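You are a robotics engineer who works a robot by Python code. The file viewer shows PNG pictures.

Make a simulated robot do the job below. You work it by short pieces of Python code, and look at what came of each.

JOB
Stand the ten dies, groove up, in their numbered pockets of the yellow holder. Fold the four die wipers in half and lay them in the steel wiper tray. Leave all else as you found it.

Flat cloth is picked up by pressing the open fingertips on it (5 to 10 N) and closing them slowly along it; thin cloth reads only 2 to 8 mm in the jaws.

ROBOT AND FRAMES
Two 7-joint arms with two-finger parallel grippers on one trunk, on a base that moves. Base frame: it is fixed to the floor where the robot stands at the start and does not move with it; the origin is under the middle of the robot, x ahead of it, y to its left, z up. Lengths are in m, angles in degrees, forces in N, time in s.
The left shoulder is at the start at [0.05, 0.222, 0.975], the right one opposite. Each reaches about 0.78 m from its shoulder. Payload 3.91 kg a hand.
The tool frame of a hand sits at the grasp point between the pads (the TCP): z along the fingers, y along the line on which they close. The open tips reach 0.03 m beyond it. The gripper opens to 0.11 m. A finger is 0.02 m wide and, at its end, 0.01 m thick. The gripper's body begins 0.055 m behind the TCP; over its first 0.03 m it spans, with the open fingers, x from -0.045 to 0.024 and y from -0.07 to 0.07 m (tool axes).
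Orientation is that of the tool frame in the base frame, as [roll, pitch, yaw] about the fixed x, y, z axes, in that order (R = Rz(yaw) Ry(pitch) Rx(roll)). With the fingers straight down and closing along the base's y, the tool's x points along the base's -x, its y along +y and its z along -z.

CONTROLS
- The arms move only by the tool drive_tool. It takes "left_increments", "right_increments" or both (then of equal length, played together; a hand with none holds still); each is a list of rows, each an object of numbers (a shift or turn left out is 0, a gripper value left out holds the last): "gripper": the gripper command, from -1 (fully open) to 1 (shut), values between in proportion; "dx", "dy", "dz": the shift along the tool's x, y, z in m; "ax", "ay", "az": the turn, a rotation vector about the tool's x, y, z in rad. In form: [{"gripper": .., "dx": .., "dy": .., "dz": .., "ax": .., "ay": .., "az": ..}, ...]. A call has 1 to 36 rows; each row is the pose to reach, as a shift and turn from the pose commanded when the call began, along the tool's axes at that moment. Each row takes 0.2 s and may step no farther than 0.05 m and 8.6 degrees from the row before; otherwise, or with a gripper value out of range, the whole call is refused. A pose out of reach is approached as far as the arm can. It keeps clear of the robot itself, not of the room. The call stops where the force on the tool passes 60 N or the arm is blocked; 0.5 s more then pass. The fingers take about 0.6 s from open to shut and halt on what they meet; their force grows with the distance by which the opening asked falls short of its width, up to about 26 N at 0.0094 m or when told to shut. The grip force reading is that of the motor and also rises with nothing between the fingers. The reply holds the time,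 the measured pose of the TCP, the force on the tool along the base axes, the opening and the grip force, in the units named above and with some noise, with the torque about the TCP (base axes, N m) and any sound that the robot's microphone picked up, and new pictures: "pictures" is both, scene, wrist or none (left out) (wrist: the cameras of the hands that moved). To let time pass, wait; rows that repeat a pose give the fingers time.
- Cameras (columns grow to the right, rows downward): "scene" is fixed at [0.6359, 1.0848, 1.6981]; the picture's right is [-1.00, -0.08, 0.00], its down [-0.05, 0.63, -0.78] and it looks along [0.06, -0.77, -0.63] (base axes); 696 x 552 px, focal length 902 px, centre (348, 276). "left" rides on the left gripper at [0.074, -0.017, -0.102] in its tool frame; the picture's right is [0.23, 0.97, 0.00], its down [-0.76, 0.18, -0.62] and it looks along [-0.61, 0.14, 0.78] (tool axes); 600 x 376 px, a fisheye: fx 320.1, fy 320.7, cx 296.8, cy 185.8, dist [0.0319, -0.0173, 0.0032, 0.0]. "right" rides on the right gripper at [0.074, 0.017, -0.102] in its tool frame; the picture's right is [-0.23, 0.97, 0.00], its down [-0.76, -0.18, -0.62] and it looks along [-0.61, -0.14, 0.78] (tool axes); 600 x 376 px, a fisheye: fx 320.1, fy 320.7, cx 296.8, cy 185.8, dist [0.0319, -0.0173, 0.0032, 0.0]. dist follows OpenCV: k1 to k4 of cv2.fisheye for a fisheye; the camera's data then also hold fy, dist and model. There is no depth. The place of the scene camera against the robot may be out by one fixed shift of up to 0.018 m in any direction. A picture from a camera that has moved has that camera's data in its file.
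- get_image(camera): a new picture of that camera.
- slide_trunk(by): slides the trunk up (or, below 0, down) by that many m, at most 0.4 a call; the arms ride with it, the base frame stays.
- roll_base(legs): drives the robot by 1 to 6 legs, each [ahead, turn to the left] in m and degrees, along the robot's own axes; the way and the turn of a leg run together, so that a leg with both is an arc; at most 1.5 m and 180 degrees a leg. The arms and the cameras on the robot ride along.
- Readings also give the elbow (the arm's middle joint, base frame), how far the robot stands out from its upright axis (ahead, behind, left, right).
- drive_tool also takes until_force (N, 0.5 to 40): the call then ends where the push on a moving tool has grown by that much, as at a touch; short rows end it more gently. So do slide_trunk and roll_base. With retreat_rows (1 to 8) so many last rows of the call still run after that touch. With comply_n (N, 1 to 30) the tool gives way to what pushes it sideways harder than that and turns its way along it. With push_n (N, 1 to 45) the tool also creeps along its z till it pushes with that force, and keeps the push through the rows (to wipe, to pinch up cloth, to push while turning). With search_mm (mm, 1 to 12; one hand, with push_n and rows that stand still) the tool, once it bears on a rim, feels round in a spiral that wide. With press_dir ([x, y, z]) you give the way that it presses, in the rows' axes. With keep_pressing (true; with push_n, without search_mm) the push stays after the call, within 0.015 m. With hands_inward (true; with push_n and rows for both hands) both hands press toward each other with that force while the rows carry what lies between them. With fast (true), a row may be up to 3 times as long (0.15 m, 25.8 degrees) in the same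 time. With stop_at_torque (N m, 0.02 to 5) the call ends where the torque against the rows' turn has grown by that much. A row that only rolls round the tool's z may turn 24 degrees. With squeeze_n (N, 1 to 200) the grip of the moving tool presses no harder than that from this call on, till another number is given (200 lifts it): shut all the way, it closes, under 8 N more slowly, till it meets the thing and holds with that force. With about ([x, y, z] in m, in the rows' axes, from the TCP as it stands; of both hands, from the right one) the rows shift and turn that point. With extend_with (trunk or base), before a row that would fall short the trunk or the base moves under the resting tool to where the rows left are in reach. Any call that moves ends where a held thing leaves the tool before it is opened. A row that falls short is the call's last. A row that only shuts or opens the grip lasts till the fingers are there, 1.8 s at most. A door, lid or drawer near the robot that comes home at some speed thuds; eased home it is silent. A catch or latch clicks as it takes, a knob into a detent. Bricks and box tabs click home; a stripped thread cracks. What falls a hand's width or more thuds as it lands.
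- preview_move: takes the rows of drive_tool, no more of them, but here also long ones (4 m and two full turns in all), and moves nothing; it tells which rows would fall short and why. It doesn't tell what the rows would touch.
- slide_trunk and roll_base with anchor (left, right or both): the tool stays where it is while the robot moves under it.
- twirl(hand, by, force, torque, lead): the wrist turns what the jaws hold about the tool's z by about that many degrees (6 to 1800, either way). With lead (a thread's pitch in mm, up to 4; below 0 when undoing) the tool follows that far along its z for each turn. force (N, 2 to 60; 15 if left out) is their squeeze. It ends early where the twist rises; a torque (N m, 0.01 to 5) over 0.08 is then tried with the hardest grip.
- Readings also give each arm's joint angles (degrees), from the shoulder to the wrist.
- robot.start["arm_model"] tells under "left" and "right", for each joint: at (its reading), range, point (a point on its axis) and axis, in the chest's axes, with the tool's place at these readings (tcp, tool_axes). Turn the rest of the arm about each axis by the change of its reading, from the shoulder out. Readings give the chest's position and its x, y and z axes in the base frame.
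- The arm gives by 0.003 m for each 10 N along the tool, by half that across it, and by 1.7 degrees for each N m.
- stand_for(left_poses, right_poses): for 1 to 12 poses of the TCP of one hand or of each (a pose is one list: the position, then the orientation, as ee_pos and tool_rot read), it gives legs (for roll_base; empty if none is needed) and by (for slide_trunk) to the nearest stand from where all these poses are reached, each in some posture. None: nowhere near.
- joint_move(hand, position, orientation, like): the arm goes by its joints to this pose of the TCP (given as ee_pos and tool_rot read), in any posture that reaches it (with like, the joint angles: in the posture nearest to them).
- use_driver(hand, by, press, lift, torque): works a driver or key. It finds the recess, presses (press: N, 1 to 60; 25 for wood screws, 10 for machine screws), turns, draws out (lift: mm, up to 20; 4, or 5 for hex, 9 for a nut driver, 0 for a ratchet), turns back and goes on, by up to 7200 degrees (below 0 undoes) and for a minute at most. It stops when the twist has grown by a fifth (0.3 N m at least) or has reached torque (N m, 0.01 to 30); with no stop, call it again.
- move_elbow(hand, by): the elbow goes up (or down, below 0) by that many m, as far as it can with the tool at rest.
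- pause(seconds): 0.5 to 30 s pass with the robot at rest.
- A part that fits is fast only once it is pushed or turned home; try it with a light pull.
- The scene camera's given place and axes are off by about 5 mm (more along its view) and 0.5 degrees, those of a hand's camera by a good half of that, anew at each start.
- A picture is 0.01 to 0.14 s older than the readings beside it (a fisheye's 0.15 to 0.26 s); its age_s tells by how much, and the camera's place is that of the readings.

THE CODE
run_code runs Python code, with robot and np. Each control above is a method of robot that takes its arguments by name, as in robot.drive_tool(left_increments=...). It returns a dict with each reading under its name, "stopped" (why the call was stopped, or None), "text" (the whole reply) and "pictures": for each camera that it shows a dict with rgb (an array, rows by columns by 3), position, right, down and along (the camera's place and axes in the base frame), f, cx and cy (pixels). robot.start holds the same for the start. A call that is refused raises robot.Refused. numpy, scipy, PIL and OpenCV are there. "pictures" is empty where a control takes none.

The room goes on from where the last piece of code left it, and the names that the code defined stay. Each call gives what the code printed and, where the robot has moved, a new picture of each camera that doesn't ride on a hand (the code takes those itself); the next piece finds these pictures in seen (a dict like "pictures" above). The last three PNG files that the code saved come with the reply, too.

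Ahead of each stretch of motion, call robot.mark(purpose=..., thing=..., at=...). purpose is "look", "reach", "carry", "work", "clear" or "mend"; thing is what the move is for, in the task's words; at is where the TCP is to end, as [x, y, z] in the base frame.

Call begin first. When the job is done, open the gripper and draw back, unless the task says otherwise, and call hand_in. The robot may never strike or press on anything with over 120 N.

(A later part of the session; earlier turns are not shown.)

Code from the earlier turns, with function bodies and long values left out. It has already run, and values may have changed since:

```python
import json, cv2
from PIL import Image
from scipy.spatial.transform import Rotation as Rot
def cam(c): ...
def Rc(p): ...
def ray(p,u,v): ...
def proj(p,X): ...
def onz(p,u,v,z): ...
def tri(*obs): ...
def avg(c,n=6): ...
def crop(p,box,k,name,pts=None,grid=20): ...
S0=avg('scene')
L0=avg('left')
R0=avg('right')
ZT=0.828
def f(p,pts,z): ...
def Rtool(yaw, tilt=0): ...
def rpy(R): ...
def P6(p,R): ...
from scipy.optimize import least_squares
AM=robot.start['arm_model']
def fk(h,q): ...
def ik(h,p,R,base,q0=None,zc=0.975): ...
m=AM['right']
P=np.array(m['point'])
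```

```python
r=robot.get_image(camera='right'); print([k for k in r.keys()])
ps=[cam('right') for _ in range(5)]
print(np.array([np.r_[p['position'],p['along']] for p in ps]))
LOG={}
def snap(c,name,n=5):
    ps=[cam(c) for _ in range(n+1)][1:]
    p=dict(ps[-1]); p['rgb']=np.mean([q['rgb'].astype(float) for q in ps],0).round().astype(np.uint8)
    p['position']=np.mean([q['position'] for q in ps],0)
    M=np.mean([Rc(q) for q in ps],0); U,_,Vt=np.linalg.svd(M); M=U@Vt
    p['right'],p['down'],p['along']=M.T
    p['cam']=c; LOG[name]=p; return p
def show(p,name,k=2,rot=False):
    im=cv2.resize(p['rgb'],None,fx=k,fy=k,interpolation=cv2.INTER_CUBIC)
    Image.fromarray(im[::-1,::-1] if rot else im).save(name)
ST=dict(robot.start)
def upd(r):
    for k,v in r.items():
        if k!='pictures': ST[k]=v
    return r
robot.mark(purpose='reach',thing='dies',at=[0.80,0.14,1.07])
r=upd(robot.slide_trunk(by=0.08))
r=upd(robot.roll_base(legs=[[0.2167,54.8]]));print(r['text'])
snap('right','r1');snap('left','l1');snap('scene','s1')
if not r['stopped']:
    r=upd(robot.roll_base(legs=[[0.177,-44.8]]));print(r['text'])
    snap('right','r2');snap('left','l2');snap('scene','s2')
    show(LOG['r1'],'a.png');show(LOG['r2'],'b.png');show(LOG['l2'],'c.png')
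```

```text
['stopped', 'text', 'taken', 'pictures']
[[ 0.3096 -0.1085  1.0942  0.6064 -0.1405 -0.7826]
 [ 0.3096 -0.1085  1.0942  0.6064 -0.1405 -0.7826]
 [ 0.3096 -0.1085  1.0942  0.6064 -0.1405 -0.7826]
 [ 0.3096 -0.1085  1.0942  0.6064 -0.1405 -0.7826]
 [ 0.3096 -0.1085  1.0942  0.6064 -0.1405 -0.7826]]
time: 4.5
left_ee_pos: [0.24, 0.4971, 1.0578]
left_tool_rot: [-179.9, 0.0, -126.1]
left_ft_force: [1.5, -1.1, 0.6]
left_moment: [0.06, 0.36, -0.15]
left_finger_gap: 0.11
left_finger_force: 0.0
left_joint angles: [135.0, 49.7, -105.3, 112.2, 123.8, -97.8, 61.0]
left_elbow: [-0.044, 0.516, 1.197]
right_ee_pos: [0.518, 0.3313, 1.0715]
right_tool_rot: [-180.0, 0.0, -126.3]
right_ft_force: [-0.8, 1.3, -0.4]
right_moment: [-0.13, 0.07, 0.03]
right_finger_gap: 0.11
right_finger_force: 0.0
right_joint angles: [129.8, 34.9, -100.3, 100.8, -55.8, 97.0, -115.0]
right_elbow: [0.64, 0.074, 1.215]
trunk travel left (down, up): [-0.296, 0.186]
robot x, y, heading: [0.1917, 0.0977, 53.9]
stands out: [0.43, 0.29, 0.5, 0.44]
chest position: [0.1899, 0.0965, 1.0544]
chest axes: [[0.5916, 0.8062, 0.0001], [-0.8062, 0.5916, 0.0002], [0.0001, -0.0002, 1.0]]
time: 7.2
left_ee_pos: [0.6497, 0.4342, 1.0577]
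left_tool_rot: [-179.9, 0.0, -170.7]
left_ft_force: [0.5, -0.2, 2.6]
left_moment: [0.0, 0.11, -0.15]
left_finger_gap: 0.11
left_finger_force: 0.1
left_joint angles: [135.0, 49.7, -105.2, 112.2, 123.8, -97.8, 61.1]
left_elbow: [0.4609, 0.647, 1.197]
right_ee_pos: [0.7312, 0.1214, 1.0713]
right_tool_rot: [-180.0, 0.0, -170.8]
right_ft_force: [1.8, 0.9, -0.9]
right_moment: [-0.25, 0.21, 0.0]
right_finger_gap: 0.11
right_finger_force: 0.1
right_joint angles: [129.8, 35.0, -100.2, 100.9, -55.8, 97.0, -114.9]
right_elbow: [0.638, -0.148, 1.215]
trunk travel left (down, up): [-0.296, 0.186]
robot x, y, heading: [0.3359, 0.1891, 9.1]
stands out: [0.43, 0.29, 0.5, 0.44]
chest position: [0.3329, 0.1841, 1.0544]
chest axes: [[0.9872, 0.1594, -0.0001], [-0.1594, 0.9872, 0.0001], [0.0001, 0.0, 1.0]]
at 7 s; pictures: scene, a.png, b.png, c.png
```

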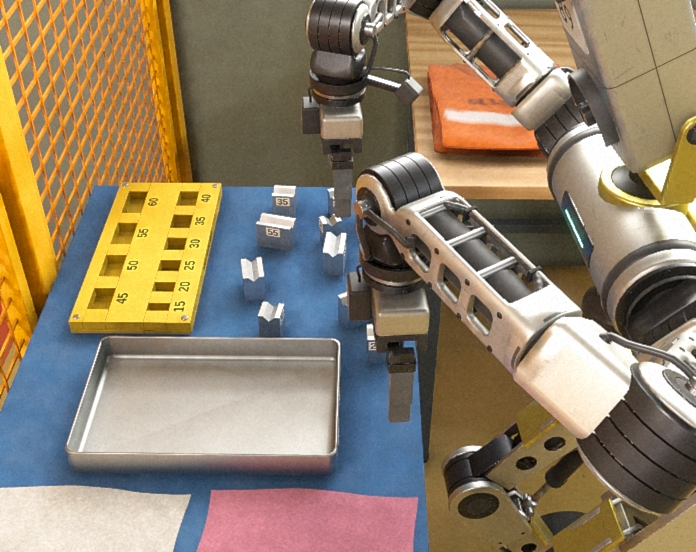

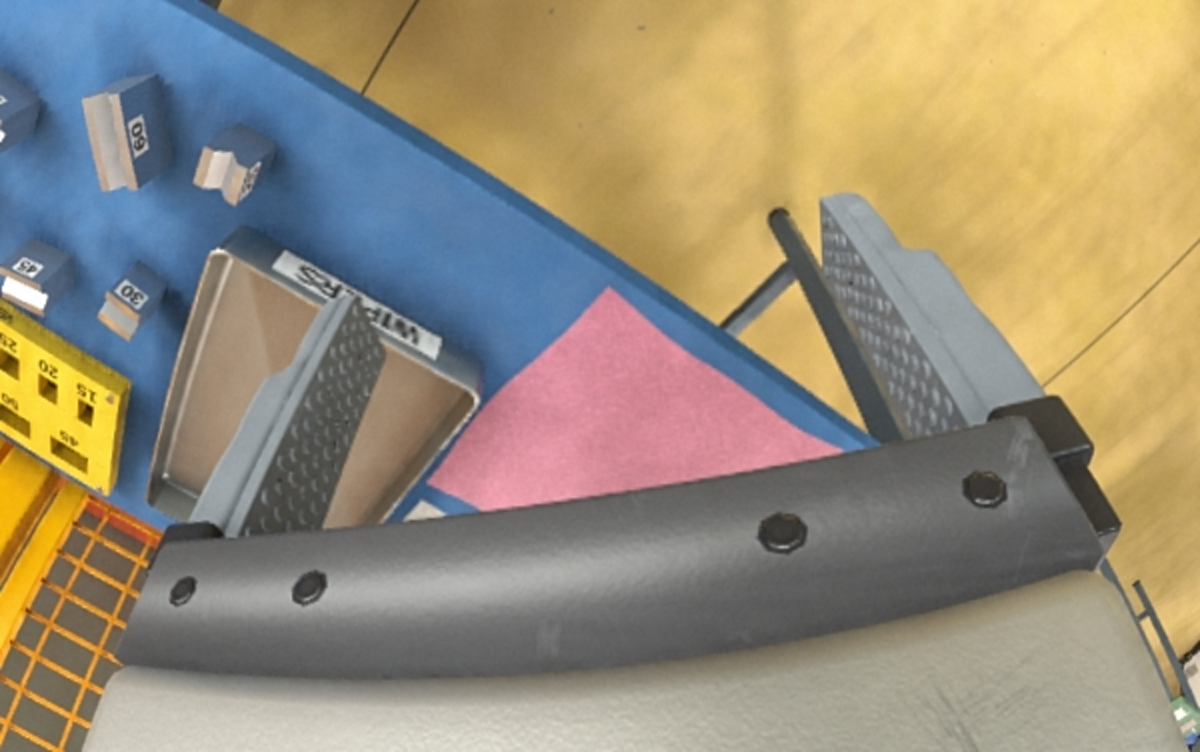

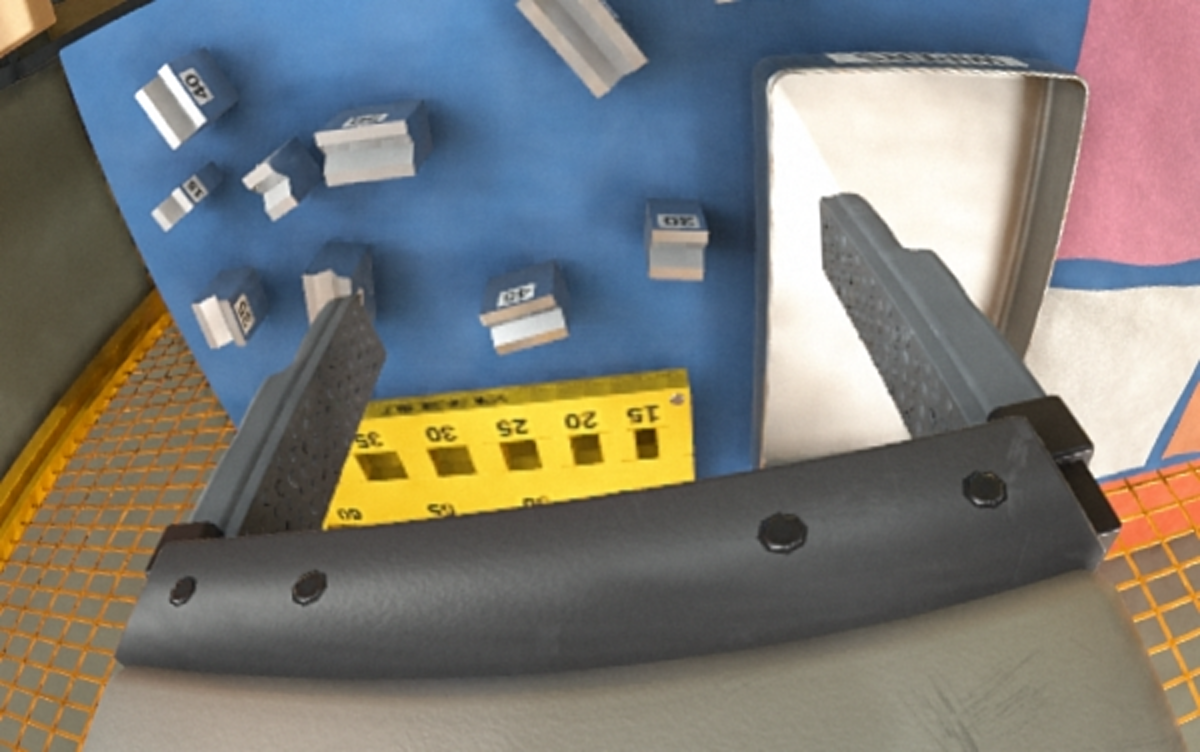

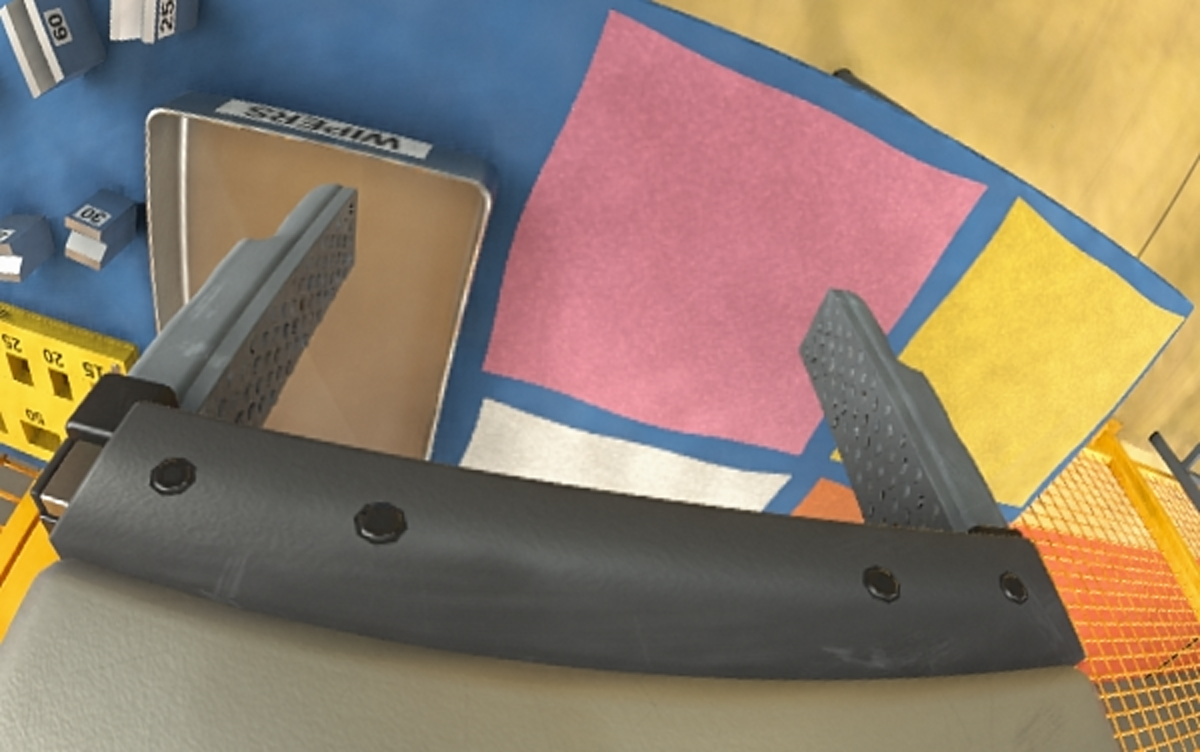

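```python
s2=LOG['s2']
for y in [0.26,0.29,0.32]:
    o,d=ray(s2,477,502);print(o+d*(y-o[1])/d[1])
for y in [0.18,0.22]:
    o,d=ray(s2,574,222);print('chest',o+d*(y-o[1])/d[1])
crop(s2,(400,300,696,552),4,'a.png')
r2=LOG['r2'];l2=LOG['l2'];r1=LOG['r1']
print(tri((S0,417,497),(l2,306,5.5),(r1,304.5,143.5)))
print(tri((S0,210.5,489.5),(l2,241,184.5),(r1,213.5,241.5)))
print(tri((S0,406,187.5),(r2,30,25),(L0,1.5,215.5)))
crop(r2,(50,0,380,270),4,'b.png')
```

```text
[0.5138 0.26   0.6159]
[0.5182 0.29   0.6552]
[0.5227 0.32   0.6946]
chest [0.4352 0.18   1.0634]
chest [0.444  0.22   1.0915]
(array([0.6096, 0.4254, 0.834 ]), [0.0016621618053751178, 0.0026131981796943047, 0.0019847927873231606])
(array([0.8493, 0.4338, 0.8309]), [0.00280031217667448, 0.002284629716131225, 0.0016252844100784131])
(array([ 0.6427, -0.2169,  0.8301]), [0.00936327209393302, 0.005974924039636185, 0.0045614056350770085])
at 7 s; pictures: a.png, b.png
```

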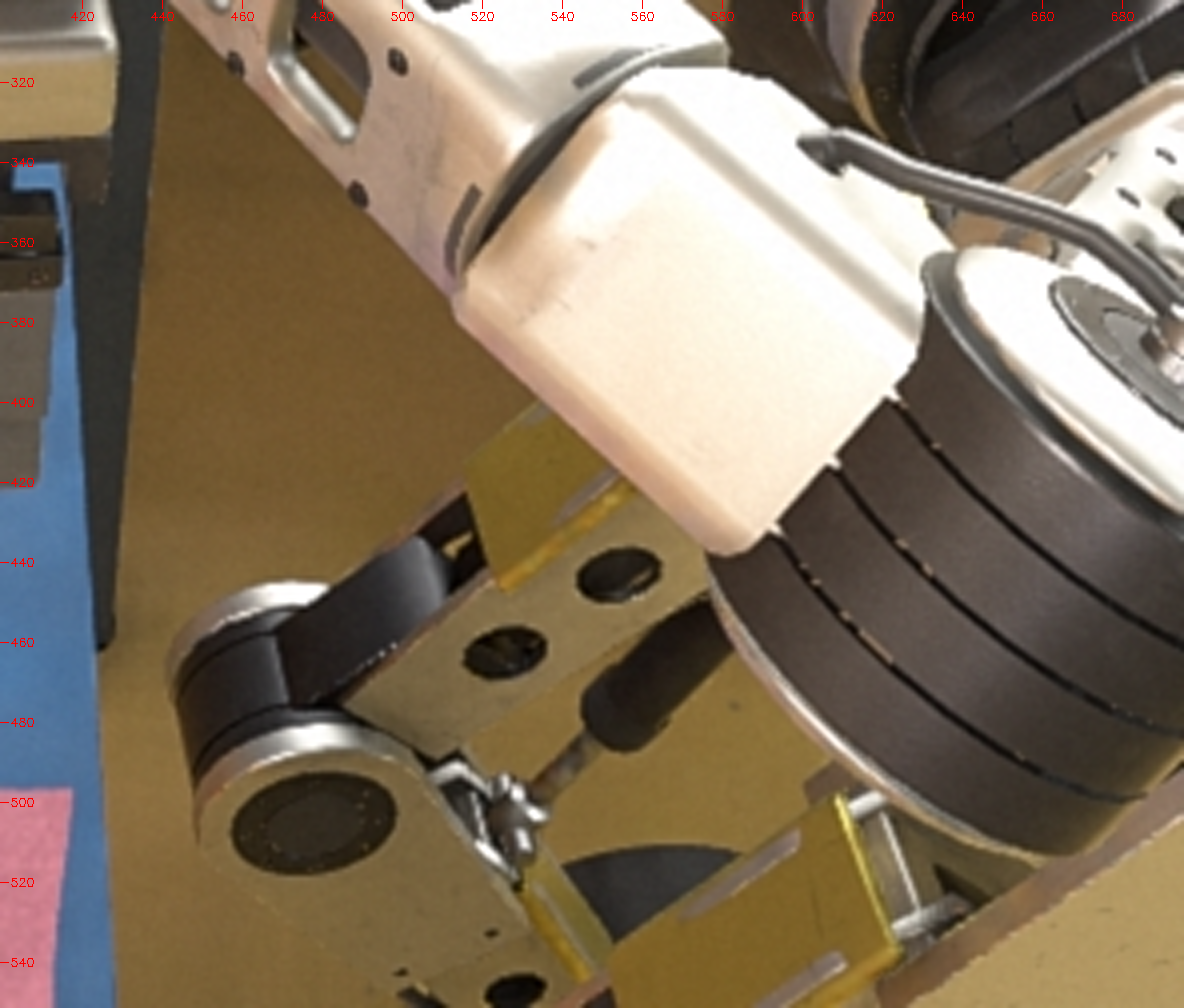

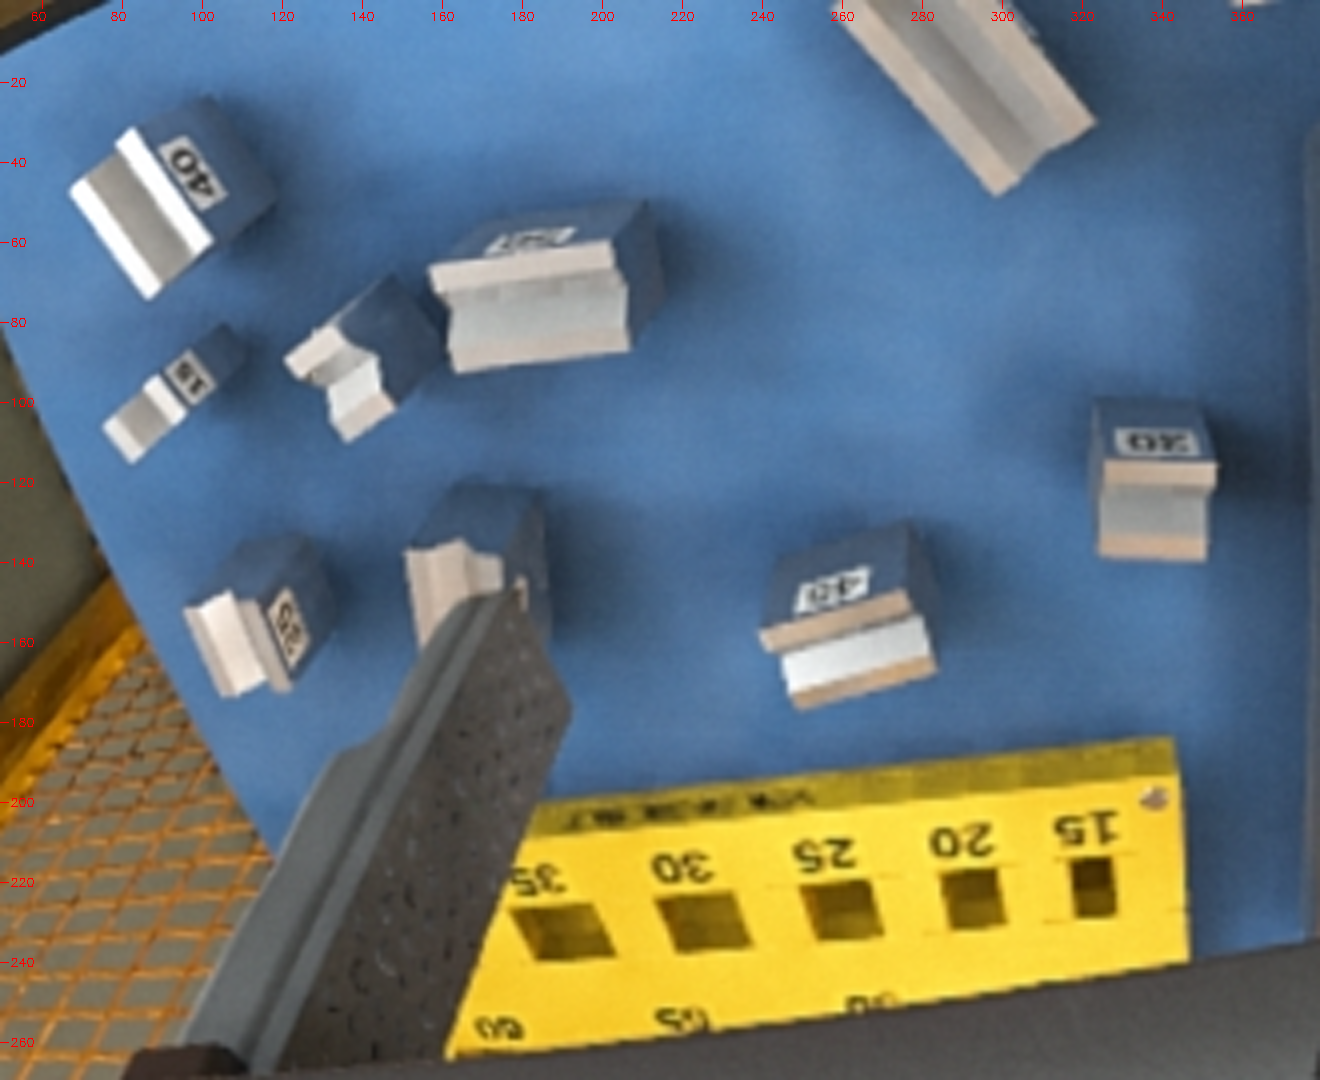

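```python
S0['cam']='scene';L0['cam']='left';R0['cam']='right'
LOG['s0']=S0
C={35:[(265,90),(397,97),(383,162),(251,155)],15:[(584,117),(641,102),(677,164),(619,177)],40:[(755,183),(899,151),(937,213),(791,242)],55:[(193,257),(397,289),(362,357),(155,321)],20:[(531,283),(642,257),(671,303),(560,325)],50:[(577,371),(702,378),(682,503),(556,496)],45:[(64,535),(189,520),(206,640),(79,654)],60:[(646,755),(869,667),(937,741),(713,828)],30:[(199,788),(327,801),(297,891),(167,876)],25:[(820,926),(936,923),(943,1020),(822,1021)]}
D0={}
for n,c in C.items():
    P=np.array([onz(S0,X/6+229.5,Y/6+169.5,.877) for X,Y in c])
    a=(P[0]-P[1]+P[3]-P[2])/2;b=(P[3]-P[0]+P[2]-P[1])/2
    u,w=(b,a) if n in(20,50,45,30) else (a,b)
    D0[n]=[*P.mean(0)[:2],np.degrees(np.arctan2(u[1],u[0]))]
    print(n,np.array(D0[n]),round(np.linalg.norm(u),4),round(np.linalg.norm(w),4))
PK={60:[(415,128),(527,129),(483,257),(371,256)],55:[(350,317),(465,318),(419,445),(302,443)],50:[(279,509),(400,510),(356,637),(234,636)],45:[(208,708),(334,709),(291,834),(162,832)],40:[(722,128),(833,129),(813,214),(698,212)],35:[(682,268),(797,269),(778,348),(661,346)],30:[(645,406),(762,408),(745,480),(624,478)],25:[(604,541),(726,542),(710,606),(586,605)],20:[(568,672),(695,673),(681,729),(551,728)],15:[(532,797),(662,799),(651,845),(519,843)]}
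P0={}
for n,c in PK.items():
    P=np.array([onz(S0,X/6+59.5,Y/6+169.5,.85) for X,Y in c])
    a=(P[0]-P[1]+P[3]-P[2])/2;b=(P[3]-P[0]+P[2]-P[1])/2
    P0[n]=P.mean(0)
    print(n,P0[n],round(np.linalg.norm(b),4),round(np.linalg.norm(a),4),np.degrees(np.arctan2(a[1],a[0])))
HC=np.array([onz(S0,X/6+59.5,Y/6+169.5,.85) for X,Y in [(362,75),(967,78),(779,919),(50,909)]]);print(HC)
print(tri((S0,937/6+229.5,741/6+169.5),(r1,120/2,93/2)), tri((S0,713/6+229.5,828/6+169.5),(r2,1097/4+49.5,122/4-.5),(r1,137/2,189/2)))
print(tri((S0,779/6+59.5,919/6+169.5),(r2,1179/4+49.5,771/4-.5)))
```

```text
35 [ 0.8398 -0.1374 -0.8288] 0.0363 0.0319
15 [ 0.756  -0.1373 28.2853] 0.017 0.0313
40 [ 0.6959 -0.1146 24.8419] 0.0417 0.0301
55 [  0.8407  -0.0528 -11.0027] 0.0566 0.0305
20 [  0.757   -0.0657 116.2718] 0.0213 0.0308
50 [ 0.7439 -0.0038 89.6255] 0.0527 0.0319
45 [  0.8585   0.0666 104.0118] 0.0474 0.0308
60 [ 0.6946  0.1142 35.6554] 0.0617 0.031
30 [ 0.8174  0.1569 85.329 ] 0.0315 0.0304
25 [0.6696 0.1905 6.0292] 0.0265 0.0317
60 [ 1.089  -0.1253  0.85  ] 0.0626 0.0311 3.686725107841051
55 [ 1.083  -0.0375  0.85  ] 0.0564 0.0308 3.3562567289264393
50 [1.0775 0.0442 0.85  ] 0.0517 0.0308 3.8302193310068264
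45 [1.0722 0.1211 0.85  ] 0.0463 0.0309 3.562663930160996
40 [ 1.0037 -0.1426  0.85  ] 0.0418 0.0316 3.2507733089973847
35 [ 0.9994 -0.0772  0.85  ] 0.0363 0.0313 3.328488650810142
30 [ 0.9951 -0.0169  0.85  ] 0.0311 0.0311 2.995013417206434
25 [0.992  0.0379 0.85  ] 0.026 0.0311 3.8392926120243254
20 [0.9883 0.0879 0.85  ] 0.0215 0.0316 3.8917653429820356
15 [0.9854 0.1329 0.85  ] 0.0167 0.0314 3.260338603529437
[[ 1.1293 -0.181   0.85  ]
 [ 0.957  -0.1933  0.85  ]
 [ 0.9331  0.1638  0.85  ]
 [ 1.1041  0.174   0.85  ]]
(array([0.6589, 0.1208, 0.8833]), [0.00300760307938372, 0.0030076030793837662]) (array([0.7116, 0.1483, 0.877 ]), [0.00263300612390937, 0.002429248702658027, 0.0036007250629594843])
(array([0.9293, 0.1699, 0.8532]), [0.0028027117848708274, 0.002802711784871021])
at 7 s; pictures: none, as the robot has not moved
```

```python
def wrap(a): return (a+180)%360-180
def rect(c,yaw,hu,hw):
    u=np.array([np.cos(np.radians(yaw)),np.sin(np.radians(yaw))]);w=np.array([-u[1],u[0]])
    return np.array([np.array(c)+a*hu*u+b*hw*w for a,b in[(-1,-1),(1,-1),(1,1),(-1,1)]])
def pdist(A,B):
    def d1(P,Q):
        m=9
        for p in P:
            for i in range(4):
                a,b=Q[i],Q[(i+1)%4];t=np.clip((p-a)@(b-a)/((b-a)@(b-a)),0,1);m=min(m,np.linalg.norm(p-a-t*(b-a)))
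        return m
    ok,_=cv2.intersectConvexConvex(A.astype(np.float32)*1000,B.astype(np.float32)*1000)
    return -1 if ok>0 else min(d1(A,B),d1(B,A))
for n,(x,y,yaw) in D0.items():
    F=rect((x,y),yaw,n/2000+0.008+0.013,0.016)
    ds=sorted((pdist(F,rect(D0[m][:2],D0[m][2],m/2000,.015)),m) for m in D0 if m!=n)[:2]
    ds.append((pdist(F,rect((0.872,0.308),93.5,.104,.163)),'tray'))
    print(n,[(round(a*1000),b) for a,b in ds])
base=(0.405,0.196,9.2)
for n in D0:
    x,y,yaw=D0[n]
    qs=None
    for tilt in ([25] if n>=45 else [0,10]):
        qp,e=ik('right',[*P0[n][:2],.895],Rtool(3.6,tilt),base,zc=1.054)
        print(n,tilt,'place',qp.round(),round(e*1000))
        for ty in [wrap(yaw-90),wrap(yaw+90)]:
            if abs(ty)>135: continue
            q,e=ik('right',[x,y,.89],Rtool(ty,tilt),base,zc=1.054)
            print('     pick',round(ty),q.round(),round(e*1000))
```

```text
35 [(31, 15), (49, 55), (320, 'tray')]
15 [(16, 40), (34, 35), (307, 'tray')]
40 [(15, 15), (20, 20), (277, 'tray')]
55 [(18, 20), (37, 50), (227, 'tray')]
20 [(2, 50), (20, 15), (227, 'tray')]
50 [(3, 20), (47, 40), (152, 'tray')]
45 [(35, 30), (59, 55), (90, 'tray')]
60 [(41, 25), (57, 30), (38, 'tray')]
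30 [(36, 45), (71, 60), (6, 'tray')]
25 [(35, 60), (99, 30), (13, 'tray')]
35 0 place [ 107.   46. -115.   65.  -74.   84. -159.] 0
     pick -91 [ 119.   81. -117.  109.  -85.   90.  -53.] 0
     pick 89 [ 133.   63. -144.  133. -108.   80. -169.] 144
35 10 place [ 110.   53. -116.   78.  -81.   74. -152.] 0
     pick -91 [ 119.   77. -119.  112.  -91.   94.  -47.] 0
     pick 89 [ 134.   68. -144.  134. -109.   75. -169.] 156
15 0 place [ 105.   22. -112.   64.  -71.   82. -136.] 0
     pick -62 [ 117.   96. -110.  128.  -88.   97.  -77.] 0
     pick 118 [ 125.   46. -144.  141. -107.   84. -169.] 188
15 10 place [ 108.   26. -114.   76.  -79.   73. -128.] 0
     pick -62 [ 117.   95. -110.  133.  -97.   99.  -71.] 0
     pick 118 [  91.   61.  -86.  141.  -87.  112. -169.] 217
40 0 place [ 107.   50. -116.   59.  -74.   85. -169.] 0
     pick -65 [108. 103. -99. 141. -85.  99. -67.] 2
     pick 115 [  95.   56.  -94.  141.  -81.  112. -169.] 173
40 10 place [ 110.   57. -117.   71.  -80.   75. -163.] 0
     pick -65 [ 93.  97. -86. 141. -90. 101. -62.] 20
     pick 115 [  84.   61.  -74.  141.  -75.  112. -169.] 189
55 25 place [ 105.   42. -116.   66.  -85.   59. -151.] 0
     pick -101 [ 122.   50. -129.  110.  -83.   95.  -18.] 0
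     pick 79 [ 137.   72. -144.  134. -104.   57. -169.] 106
20 0 place [ 106.   28. -112.   67.  -72.   82. -140.] 0
     pick 26 [ 118.   84. -114.  132.  -85.   91. -149.] 0
20 10 place [ 108.   33. -114.   79.  -80.   73. -132.] 0
     pick 26 [ 118.   91. -112.  138.  -91.   86. -150.] 0
50 25 place [ 105.   33. -116.   67.  -87.   59. -140.] 0
     pick 0 [  90.   73.  -85.  141. -102.   90. -103.] 44
45 25 place [ 105.   23. -116.   63.  -87.   60. -133.] 0
     pick 14 [ 113.   56. -114.  127. -107.   68. -111.] 0
60 25 place [ 104.   48. -114.   58.  -81.   59. -166.] 0
     pick -54 [ 126.   17. -117.  137.  -78.   81.   -8.] 0
     pick 126 [  64.   29.  -50.  141.  -82.  112. -169.] 109
30 0 place [ 107.   41. -114.   69.  -73.   83. -150.] 0
     pick -5 [ 113.   32. -112.  109.  -74.   75.  -94.] 0
30 10 place [ 110.   47. -116.   80.  -81.   73. -143.] 0
     pick -5 [ 114.   32. -112.  116.  -86.   74.  -85.] 0
25 0 place [ 106.   35. -113.   69.  -72.   82. -144.] 0
     pick -84 [ 159.   -7. -139.  132.  -18.   29.  -30.] 0
     pick 96 [ 109.   24. -100.  132.  -78.   77. -161.] 0
25 10 place [ 109.   40. -115.   80.  -80.   73. -137.] 0
     pick -84 [ 156.  -10. -135.  127.  -27.   40.  -19.] 0
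     pick 96 [ 108.   31. -101.  137.  -83.   69. -163.] 0
at 7 s; pictures: none, as the robot has not moved
```

```python
robot.mark(purpose='reach',thing='dies',at=[0.793,0.131,1.07])
r=upd(robot.roll_base(legs=[[0.063,0]]));print(r['text'])
snap('right','r3');snap('left','l3');snap('scene','s3')
show(LOG['r3'],'a.png');show(LOG['l3'],'b.png')
def toolR(h,s=None):
    s=s or ST; return Rot.from_euler('xyz',s[h+'_tool_rot'],degrees=True).as_matrix()
for h,p in (('right',LOG['r3']),('left',LOG['l3'])):
    R=toolR(h);print(R.T@(p['position']-ST[h+'_ee_pos']));print((R.T@Rc(p)).T)
for h,p in (('right',R0),('left',L0)):
    R=np.array(AM[h]['tool_axes']).T;print(R.T@(p['position']-np.array(robot.start[h+'_ee_pos'])));print((R.T@Rc(p)).T)
```

```text
time: 8.4
left_ee_pos: [0.7116, 0.4443, 1.0576]
left_tool_rot: [-179.9, 0.0, -170.7]
left_ft_force: [0.6, -1.0, 1.2]
left_moment: [0.35, 0.02, -0.23]
left_finger_gap: 0.11
left_finger_force: 0.0
left_joint angles: [135.0, 49.7, -105.2, 112.2, 123.8, -97.8, 61.1]
left_elbow: [0.523, 0.657, 1.197]
right_ee_pos: [0.7932, 0.1314, 1.0712]
right_tool_rot: [-180.0, 0.0, -170.8]
right_ft_force: [-0.2, 1.1, 0.7]
right_moment: [-0.44, -0.02, -0.08]
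right_finger_gap: 0.11
right_finger_force: 0.0
right_joint angles: [129.8, 34.9, -100.2, 100.9, -55.8, 97.0, -114.9]
right_elbow: [0.7, -0.138, 1.215]
trunk travel left (down, up): [-0.296, 0.186]
robot x, y, heading: [0.3958, 0.1964, 9.1]
stands out: [0.43, 0.29, 0.5, 0.44]
chest position: [0.3949, 0.1942, 1.0544]
chest axes: [[0.9872, 0.1593, -0.0003], [-0.1593, 0.9872, 0.0], [0.0003, 0.0, 1.0]]
[ 0.0737  0.0171 -0.1032]
[[-0.2286  0.9735 -0.0021]
 [-0.7617 -0.1802 -0.6224]
 [-0.6063 -0.1407  0.7827]]
[ 0.0738 -0.0175 -0.103 ]
[[ 0.2263  0.974  -0.0024]
 [-0.7626  0.1757 -0.6225]
 [-0.606   0.1427  0.7826]]
[ 0.0738  0.0169 -0.103 ]
[[-0.2279  0.9737 -0.0016]
 [-0.7622 -0.1794 -0.622 ]
 [-0.6059 -0.1406  0.783 ]]
[ 0.0738 -0.0176 -0.103 ]
[[ 0.2268  0.9739 -0.0022]
 [-0.7625  0.1762 -0.6226]
 [-0.606   0.1428  0.7826]]
at 8 s; pictures: scene, a.png, b.png
```

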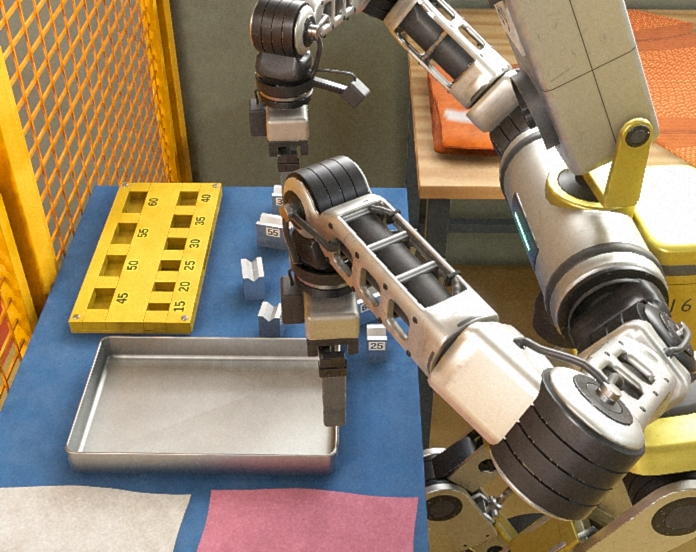

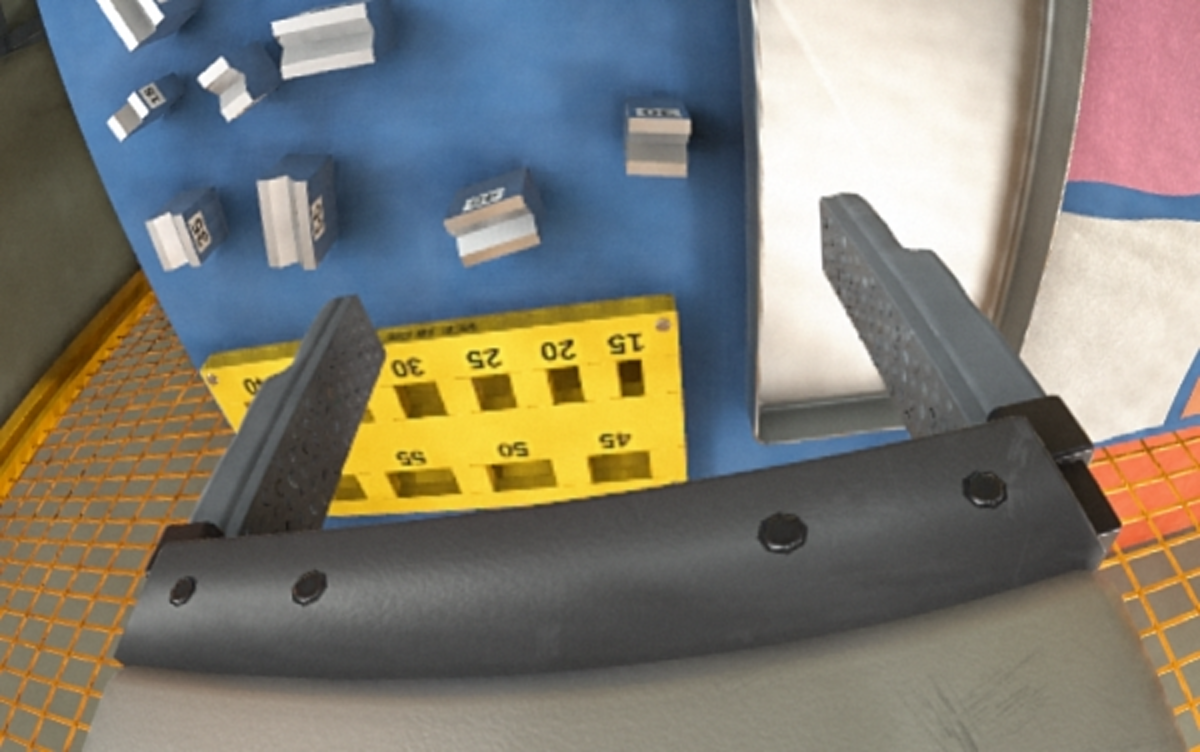

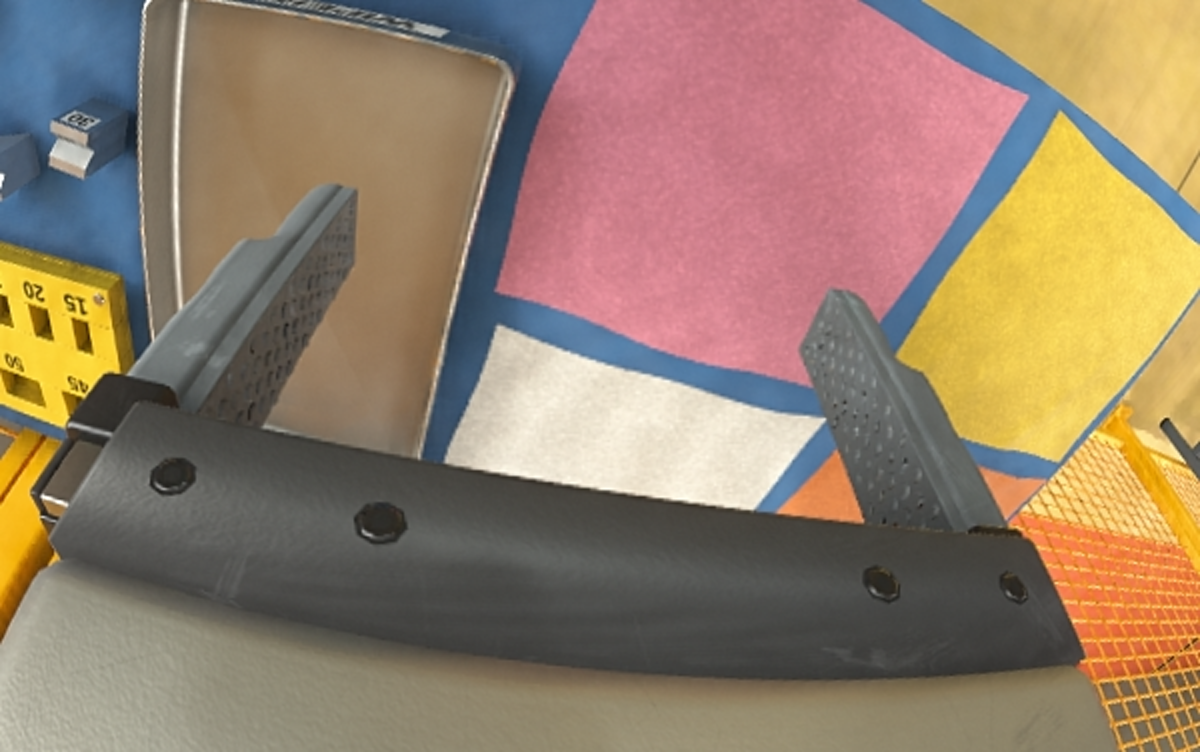

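```python
from scipy.ndimage import map_coordinates
def orth(M): U,_,Vt=np.linalg.svd(M); return U@Vt
EXT={'right':(np.array([.0738,.0170,-.1031]),orth(np.array([[-0.2282,0.9736,-0.0018],[-0.7620,-0.1798,-0.6222],[-0.6061,-0.1406,0.7828]]).T)),
     'left':(np.array([.0738,-.0175,-.1030]),orth(np.array([[0.2266,0.974,-0.0023],[-0.7625,0.176,-0.6225],[-0.606,0.1428,0.7826]]).T))}
def toolpose(p):
    t,R=EXT[p['cam']]; Rt=Rc(p)@R.T; return p['position']-Rt@t,Rt
def rv(v): return cv2.Rodrigues(np.array(v,float))[0]
def Rz(a): c,s=np.cos(np.radians(a)),np.sin(np.radians(a)); return np.array([[c,-s,0],[s,c,0],[0,0,1.]])
PAR={};PRI={}
def par(k,v,s):
    PAR[k]=np.atleast_1d(np.array(v,float)); PRI[k]=(PAR[k].copy(),np.atleast_1d(np.array(s,float))*np.ones(len(PAR[k])))
for c in('right','left'): par('cam_'+c,np.zeros(6),[.003]*3+[.006]*3); par('bias_'+c,0,.3)
par('cam_scene',np.zeros(6),[.01]*3+[.01]*3); par('bias_scene',0,.3)
par('zt',.831,.01); par('die',[.030,.046,.008,.008],[.002,.005,.002,.002])
hc=HC.mean(0); Rh=Rz(3.6)
par('hold',[hc[0],hc[1],3.6,.020],[.02,.02,2,.005]); par('hdim',[.086,.178],.003); par('clr',[.001,.001],.001)
loc={n:(Rh.T@(P0[n]-hc))[:2] for n in P0}
par('rows',[np.mean([loc[n][0] for n in loc if n<45]),np.mean([loc[n][0] for n in loc if n>=45])],.003)
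NS=sorted(P0); par('pv',[loc[n][1] for n in NS],.003)
for n in NS: par('t%d'%n,D0[n],[.02,.02,5])
DSTATE={n:'t%d'%n for n in NS}
def reg(name,state=None,gap=None,sig=(.0006,.0015)):
    p=LOG[name]; p['state']=dict(state or DSTATE); p['gap']=gap; p['name']=name
    par('im_'+name,np.zeros(6),[sig[0]]*3+[sig[1]]*3 if p['cam']!='scene' else 1e-6); return p
def truetool(p):
    t,R=toolpose(p); e=PAR['im_'+p['name']]; return t+e[:3],rv(e[3:])@R
def truecam(p):
    q={k:p[k] for k in p if k in('f','fy','cx','cy','dist','model','rgb','cam')}; c=PAR['cam_'+p['cam']]
    if p['cam']=='scene': pos,R=p['position'],Rc(p)
    else:
        t,Rt=truetool(p) if 'name' in p else toolpose(p); e=EXT[p['cam']]; pos=t+Rt@e[0]; R=Rt@e[1]
    q['position']=pos+R@c[:3]; R=R@rv(c[3:]); q['right'],q['down'],q['along']=R.T; return q
def pocket(n):
    h=PAR['hold']; return np.array([h[0],h[1],PAR['zt'][0]+h[3]])+Rz(h[2])@np.array([PAR['rows'][int(n>=45)],PAR['pv'][NS.index(n)],0])
HREF={}
def diepose(key,p=None):
    v=PAR[key]
    if key[0]=='t': return np.array([v[0],v[1],PAR['zt'][0]]),Rz(v[2])
    if key[0]=='p': return np.array([v[0],v[1],PAR['zt'][0]+v[3]]),Rz(v[2])
    t,R=truetool(p); R0_=HREF[key]; return t+R@v[:3],R@rv(v[3:])@R0_
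def dieverts(n):
    W,H,g,d=PAR['die']; cs=[(-W/2,0),(W/2,0),(W/2,H),(g,H),(0,H-d),(-g,H),(-W/2,H)]
    return np.array([[s*n/2000,w,z] for s in(-1,1) for w,z in cs])
DE=[(i+o,(i+1)%7+o) for o in(0,7) for i in range(7)]+[(i,i+7) for i in range(7)]
def verts(p):
    V=[];E=[];O=[];k=0
    for n,key in p['state'].items():
        t,R=diepose(key,p); V.append(dieverts(n)@R.T+t); E+=[(a+k,b+k) for a,b in DE]; O+=[n]*len(DE); k+=14
    h=PAR['hold'];R=Rz(h[2]); sq=np.array([[-1,-1,0],[1,-1,0],[1,1,0],[-1,1,0.]])
    for n in NS:
        V.append((sq*[PAR['die'][0]/2+PAR['clr'][0],n/2000+PAR['clr'][1],0])@R.T+pocket(n)); E+=[(k+i,k+(i+1)%4) for i in range(4)]; O+=[100+n]*4; k+=4
    for z in(h[3],0): V.append((sq*[*PAR['hdim'],0])@R.T+[h[0],h[1],PAR['zt'][0]+z])
    E+=[(k+i+o,k+(i+1)%4+o) for o in(0,4) for i in range(4)]+[(k+i,k+i+4) for i in range(4)];O+=[0]*12
    return np.vstack(V),np.array(E),np.array(O)
def hitconvex(o,X,planes):
    d=X-o; t0=np.zeros(len(X)); t1=1-0.0004/np.linalg.norm(d,axis=1)
    ok=np.ones(len(X),bool)
    for nrm,c in planes:
        nrm=np.array(nrm,float); den=d@nrm; num=c-o@nrm
        with np.errstate(divide='ignore',invalid='ignore'): t=num/den
        t0=np.where(den<0,np.maximum(t0,t),t0); t1=np.where(den>0,np.minimum(t1,t),t1); ok&=~((den==0)&(num<0))
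    return ok&(t0<t1)
def boxpl(lo,hi): return [(np.eye(3)[i],hi[i]) for i in range(3)]+[(-np.eye(3)[i],-lo[i]) for i in range(3)]
BODY=np.array([(70,268),(108,257),(250,245),(400,218),(492,200),(532,193),(549,220),(564,265),(556,285),(590,376),(36,376),(54,330)])
def occluded(p,q,X,O):
    o=q['position']; occ=np.zeros(len(X),bool); W,H,g,d=PAR['die']
    for n,key in p['state'].items():
        t,R=diepose(key,p); oo=(o-t)@R; XX=(X-t)@R
        own=O==n; e=.0001
        for s in(-1,1):
            pl=boxpl([-n/2000+e,min(0,s*(W/2-e)),e],[n/2000-e,max(0,s*(W/2-e)),H-e])+[((0,-s*d/g,1),H-d-2*e)]
            occ|=own&hitconvex(oo,XX,pl)
        m=.0015; occ|=~own&hitconvex(oo,XX,boxpl([-n/2000-m,-W/2-m,0],[n/2000+m,W/2+m,H+m]))
    h=PAR['hold'];R=Rz(h[2]);t=np.array([h[0],h[1],PAR['zt'][0]]);a,b=PAR['hdim']-.0001
    occ|=hitconvex((o-t)@R,(X-t)@R,boxpl([-a,-b,.0001],[a,b,h[3]-.0001]))
    R=Rz(3.6);t=np.array([.870,.309,PAR['zt'][0]]); occ|=hitconvex((o-t)@R,(X-t)@R,boxpl([-.168,-.108,0],[.168,.108,.040]))
    if p['cam']!='scene':
        t,R=truetool(p); gp=p['gap']/2
        for s in(-1,1):
            ys=sorted([s*(gp-.0015),s*(gp+.019)]); occ|=hitconvex((o-t)@R,(X-t)@R,boxpl([-.0125,ys[0],-.06],[.0125,ys[1],.032]))
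        uv=proj(q,X); B=BODY if p['cam']=='right' else np.c_[594-BODY[:,0],BODY[:,1]]
        occ|=np.array([cv2.pointPolygonTest(B.astype(np.float32),(float(u),float(v)),False)>=0 for u,v in uv])
    return occ
def measure(p,rng=2.0,thr=7):
    q=truecam(p); V,E,O=verts(p); uv=proj(q,V)
    ii=[];tt=[]
    for k,(a,b) in enumerate(E):
        l=np.linalg.norm(uv[a]-uv[b])
        if not(4.5<l<1500): continue
        m=int(np.clip((l-4)/3,1,14 if O[k] else 30)); mg=min(.5,3/l)
        for t in (np.linspace(mg,1-mg,m) if m>1 else [.5]): ii.append(k);tt.append(t)
    ii=np.array(ii);tt=np.array(tt)[:,None]
    X=V[E[ii,0]]*(1-tt)+V[E[ii,1]]*tt; dX=V[E[ii,1]]-V[E[ii,0]]
    c=proj(q,X); T=proj(q,X+dX*1e-3)-c; T/=np.linalg.norm(T,axis=1)[:,None]+1e-12; N=np.c_[-T[:,1],T[:,0]]
    hh,ww=p['rgb'].shape[:2]
    ok=(c[:,0]>4)&(c[:,0]<ww-5)&(c[:,1]>4)&(c[:,1]<hh-5)
    ii,tt,X,c,T,N=[a[ok] for a in(ii,tt,X,c,T,N)]
    ok=~occluded(p,q,X,O[ii]); ii,tt,X,c,T,N=[a[ok] for a in(ii,tt,X,c,T,N)]
    if len(ii)==0: p['meas']=None; return
    s=np.arange(-rng-1,rng+1.01,.125)
    G=c[:,None,None,:]+s[None,:,None,None]*N[:,None,None,:]+np.array([-1,0,1.])[None,None,:,None]*T[:,None,None,:]
    pr=np.stack([map_coordinates(p['rgb'][...,k].astype(float),[G[...,1],G[...,0]],order=3,mode='nearest').mean(2) for k in range(3)],-1)
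    gr=pr[:,8:]-pr[:,:-8]; sg=s[4:-4]; mag=np.linalg.norm(gr,axis=2)/np.sqrt(3)
    lm=(mag[:,1:-1]>=mag[:,:-2])&(mag[:,1:-1]>mag[:,2:])
    sc=np.where(lm,mag[:,1:-1]*np.exp(-.5*(sg[1:-1]/(rng*.7))**2),0); j=sc.argmax(1)+1; ar=np.arange(len(j))
    m0,m1,m2=mag[ar,j-1],mag[ar,j],mag[ar,j+1]
    off=sg[j]+.125*.5*(m0-m2)/(m0-2*m1+m2-1e-9)
    ok=(sc.max(1)>0)&(m1>thr)&(abs(off)<rng)
    lum=gr[ar,j].mean(1)/np.maximum(m1,1e-6)
    p['meas']=dict(e=E[ii][ok],t=tt[ok],q=(c+off[:,None]*N)[ok],N=N[ok],w=np.clip(m1[ok]/35,.2,1),lum=lum[ok]*np.clip(m1[ok]/60,0,1.5),o=O[ii][ok],c=c[ok])
def resid(p):
    m=p['meas'];V,_,_=verts(p);X=V[m['e'][:,0]]*(1-m['t'])+V[m['e'][:,1]]*m['t']
    return ((proj(truecam(p),X)-m['q'])*m['N']).sum(1)-PAR['bias_'+p['cam']][0]*m['lum']
def deps(p): return ['cam_'+p['cam'],'bias_'+p['cam'],'zt','die','hold','hdim','clr','rows','pv','im_'+p['name']]+[k for n,k in p['state'].items() if (p['meas']['o']==n).any()]
def solve(names,rngs=(2,1.5,1.2),free=None,verbose=True):
    ps=[LOG[n] for n in names]
    for rng in rngs:
        for p in ps: measure(p,rng)
        pp=[p for p in ps if p['meas'] is not None and len(p['meas']['w'])]
        keys=[]
        for p in pp: keys+=[k for k in deps(p) if k not in keys and (free is None or free(k))]
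        ofs=np.cumsum([0]+[len(PAR[k]) for k in keys]); ix={k:ofs[i] for i,k in enumerate(keys)}; n=ofs[-1]
        Js=[]
        for p in pp:
            r0=resid(p); J=np.zeros((len(r0),n))
            for k in deps(p):
                if k not in ix: continue
                for j in range(len(PAR[k])):
                    h=1e-6; PAR[k][j]+=h; J[:,ix[k]+j]=(resid(p)-r0)/h; PAR[k][j]-=h
            Js.append(J)
        sg=np.concatenate([PRI[k][1] for k in keys]); mu=np.concatenate([PRI[k][0] for k in keys])
        for it in range(5):
            x=np.concatenate([PAR[k] for k in keys]); A=np.diag(1/sg**2); b=(mu-x)/sg**2
            for p,J in zip(pp,Js):
                r0=resid(p); w=(p['meas']['w']/.5)**2/(1+(r0/(.3*rng))**2); A+=J.T@(J*w[:,None]); b-=J.T@(w*r0)
            dx=np.linalg.solve(A,b)
            for k in keys: PAR[k]+=dx[ix[k]:ix[k]+len(PAR[k])]
    Cv=np.linalg.inv(A); global SD; SD={k:np.sqrt(np.diag(Cv))[ix[k]:ix[k]+len(PAR[k])] for k in keys}
    if verbose: print({p['name']:(len(p['meas']['w']),round(float(np.median(abs(resid(p)))),2)) for p in pp})
def overlay(name,fn,box=None,k=3):
    p=LOG[name]; hh,ww=p['rgb'].shape[:2]; x0,y0,x1,y1=box or (0,0,ww,hh)
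    im=cv2.resize(p['rgb'][y0:y1,x0:x1],None,fx=k,fy=k,interpolation=cv2.INTER_CUBIC).copy()
    q=truecam(p);V,E,O=verts(p);t=np.linspace(0,1,25)[None,:,None]
    X=(V[E[:,0]][:,None]*(1-t)+V[E[:,1]][:,None]*t).reshape(-1,3);OO=np.repeat(O,25)
    ok=~occluded(p,q,X,OO)
    for u,v in proj(q,X[ok]):
        if abs(u)<2000 and abs(v)<2000: cv2.circle(im,(int((u-x0+.5)*k),int((v-y0+.5)*k)),1,(255,0,0),-1)
    Image.fromarray(im).save(fn)
reg('s0')
for n in('r1','r2','r3','l2','l3'): reg(n,gap=.11)
overlay('r3','a.png',(40,0,400,270),3);overlay('s0','b.png',(60,170,410,380),4);overlay('r1','c.png',(0,0,200,270),3)
```

```text
at 8 s; pictures: a.png, b.png, c.png
```

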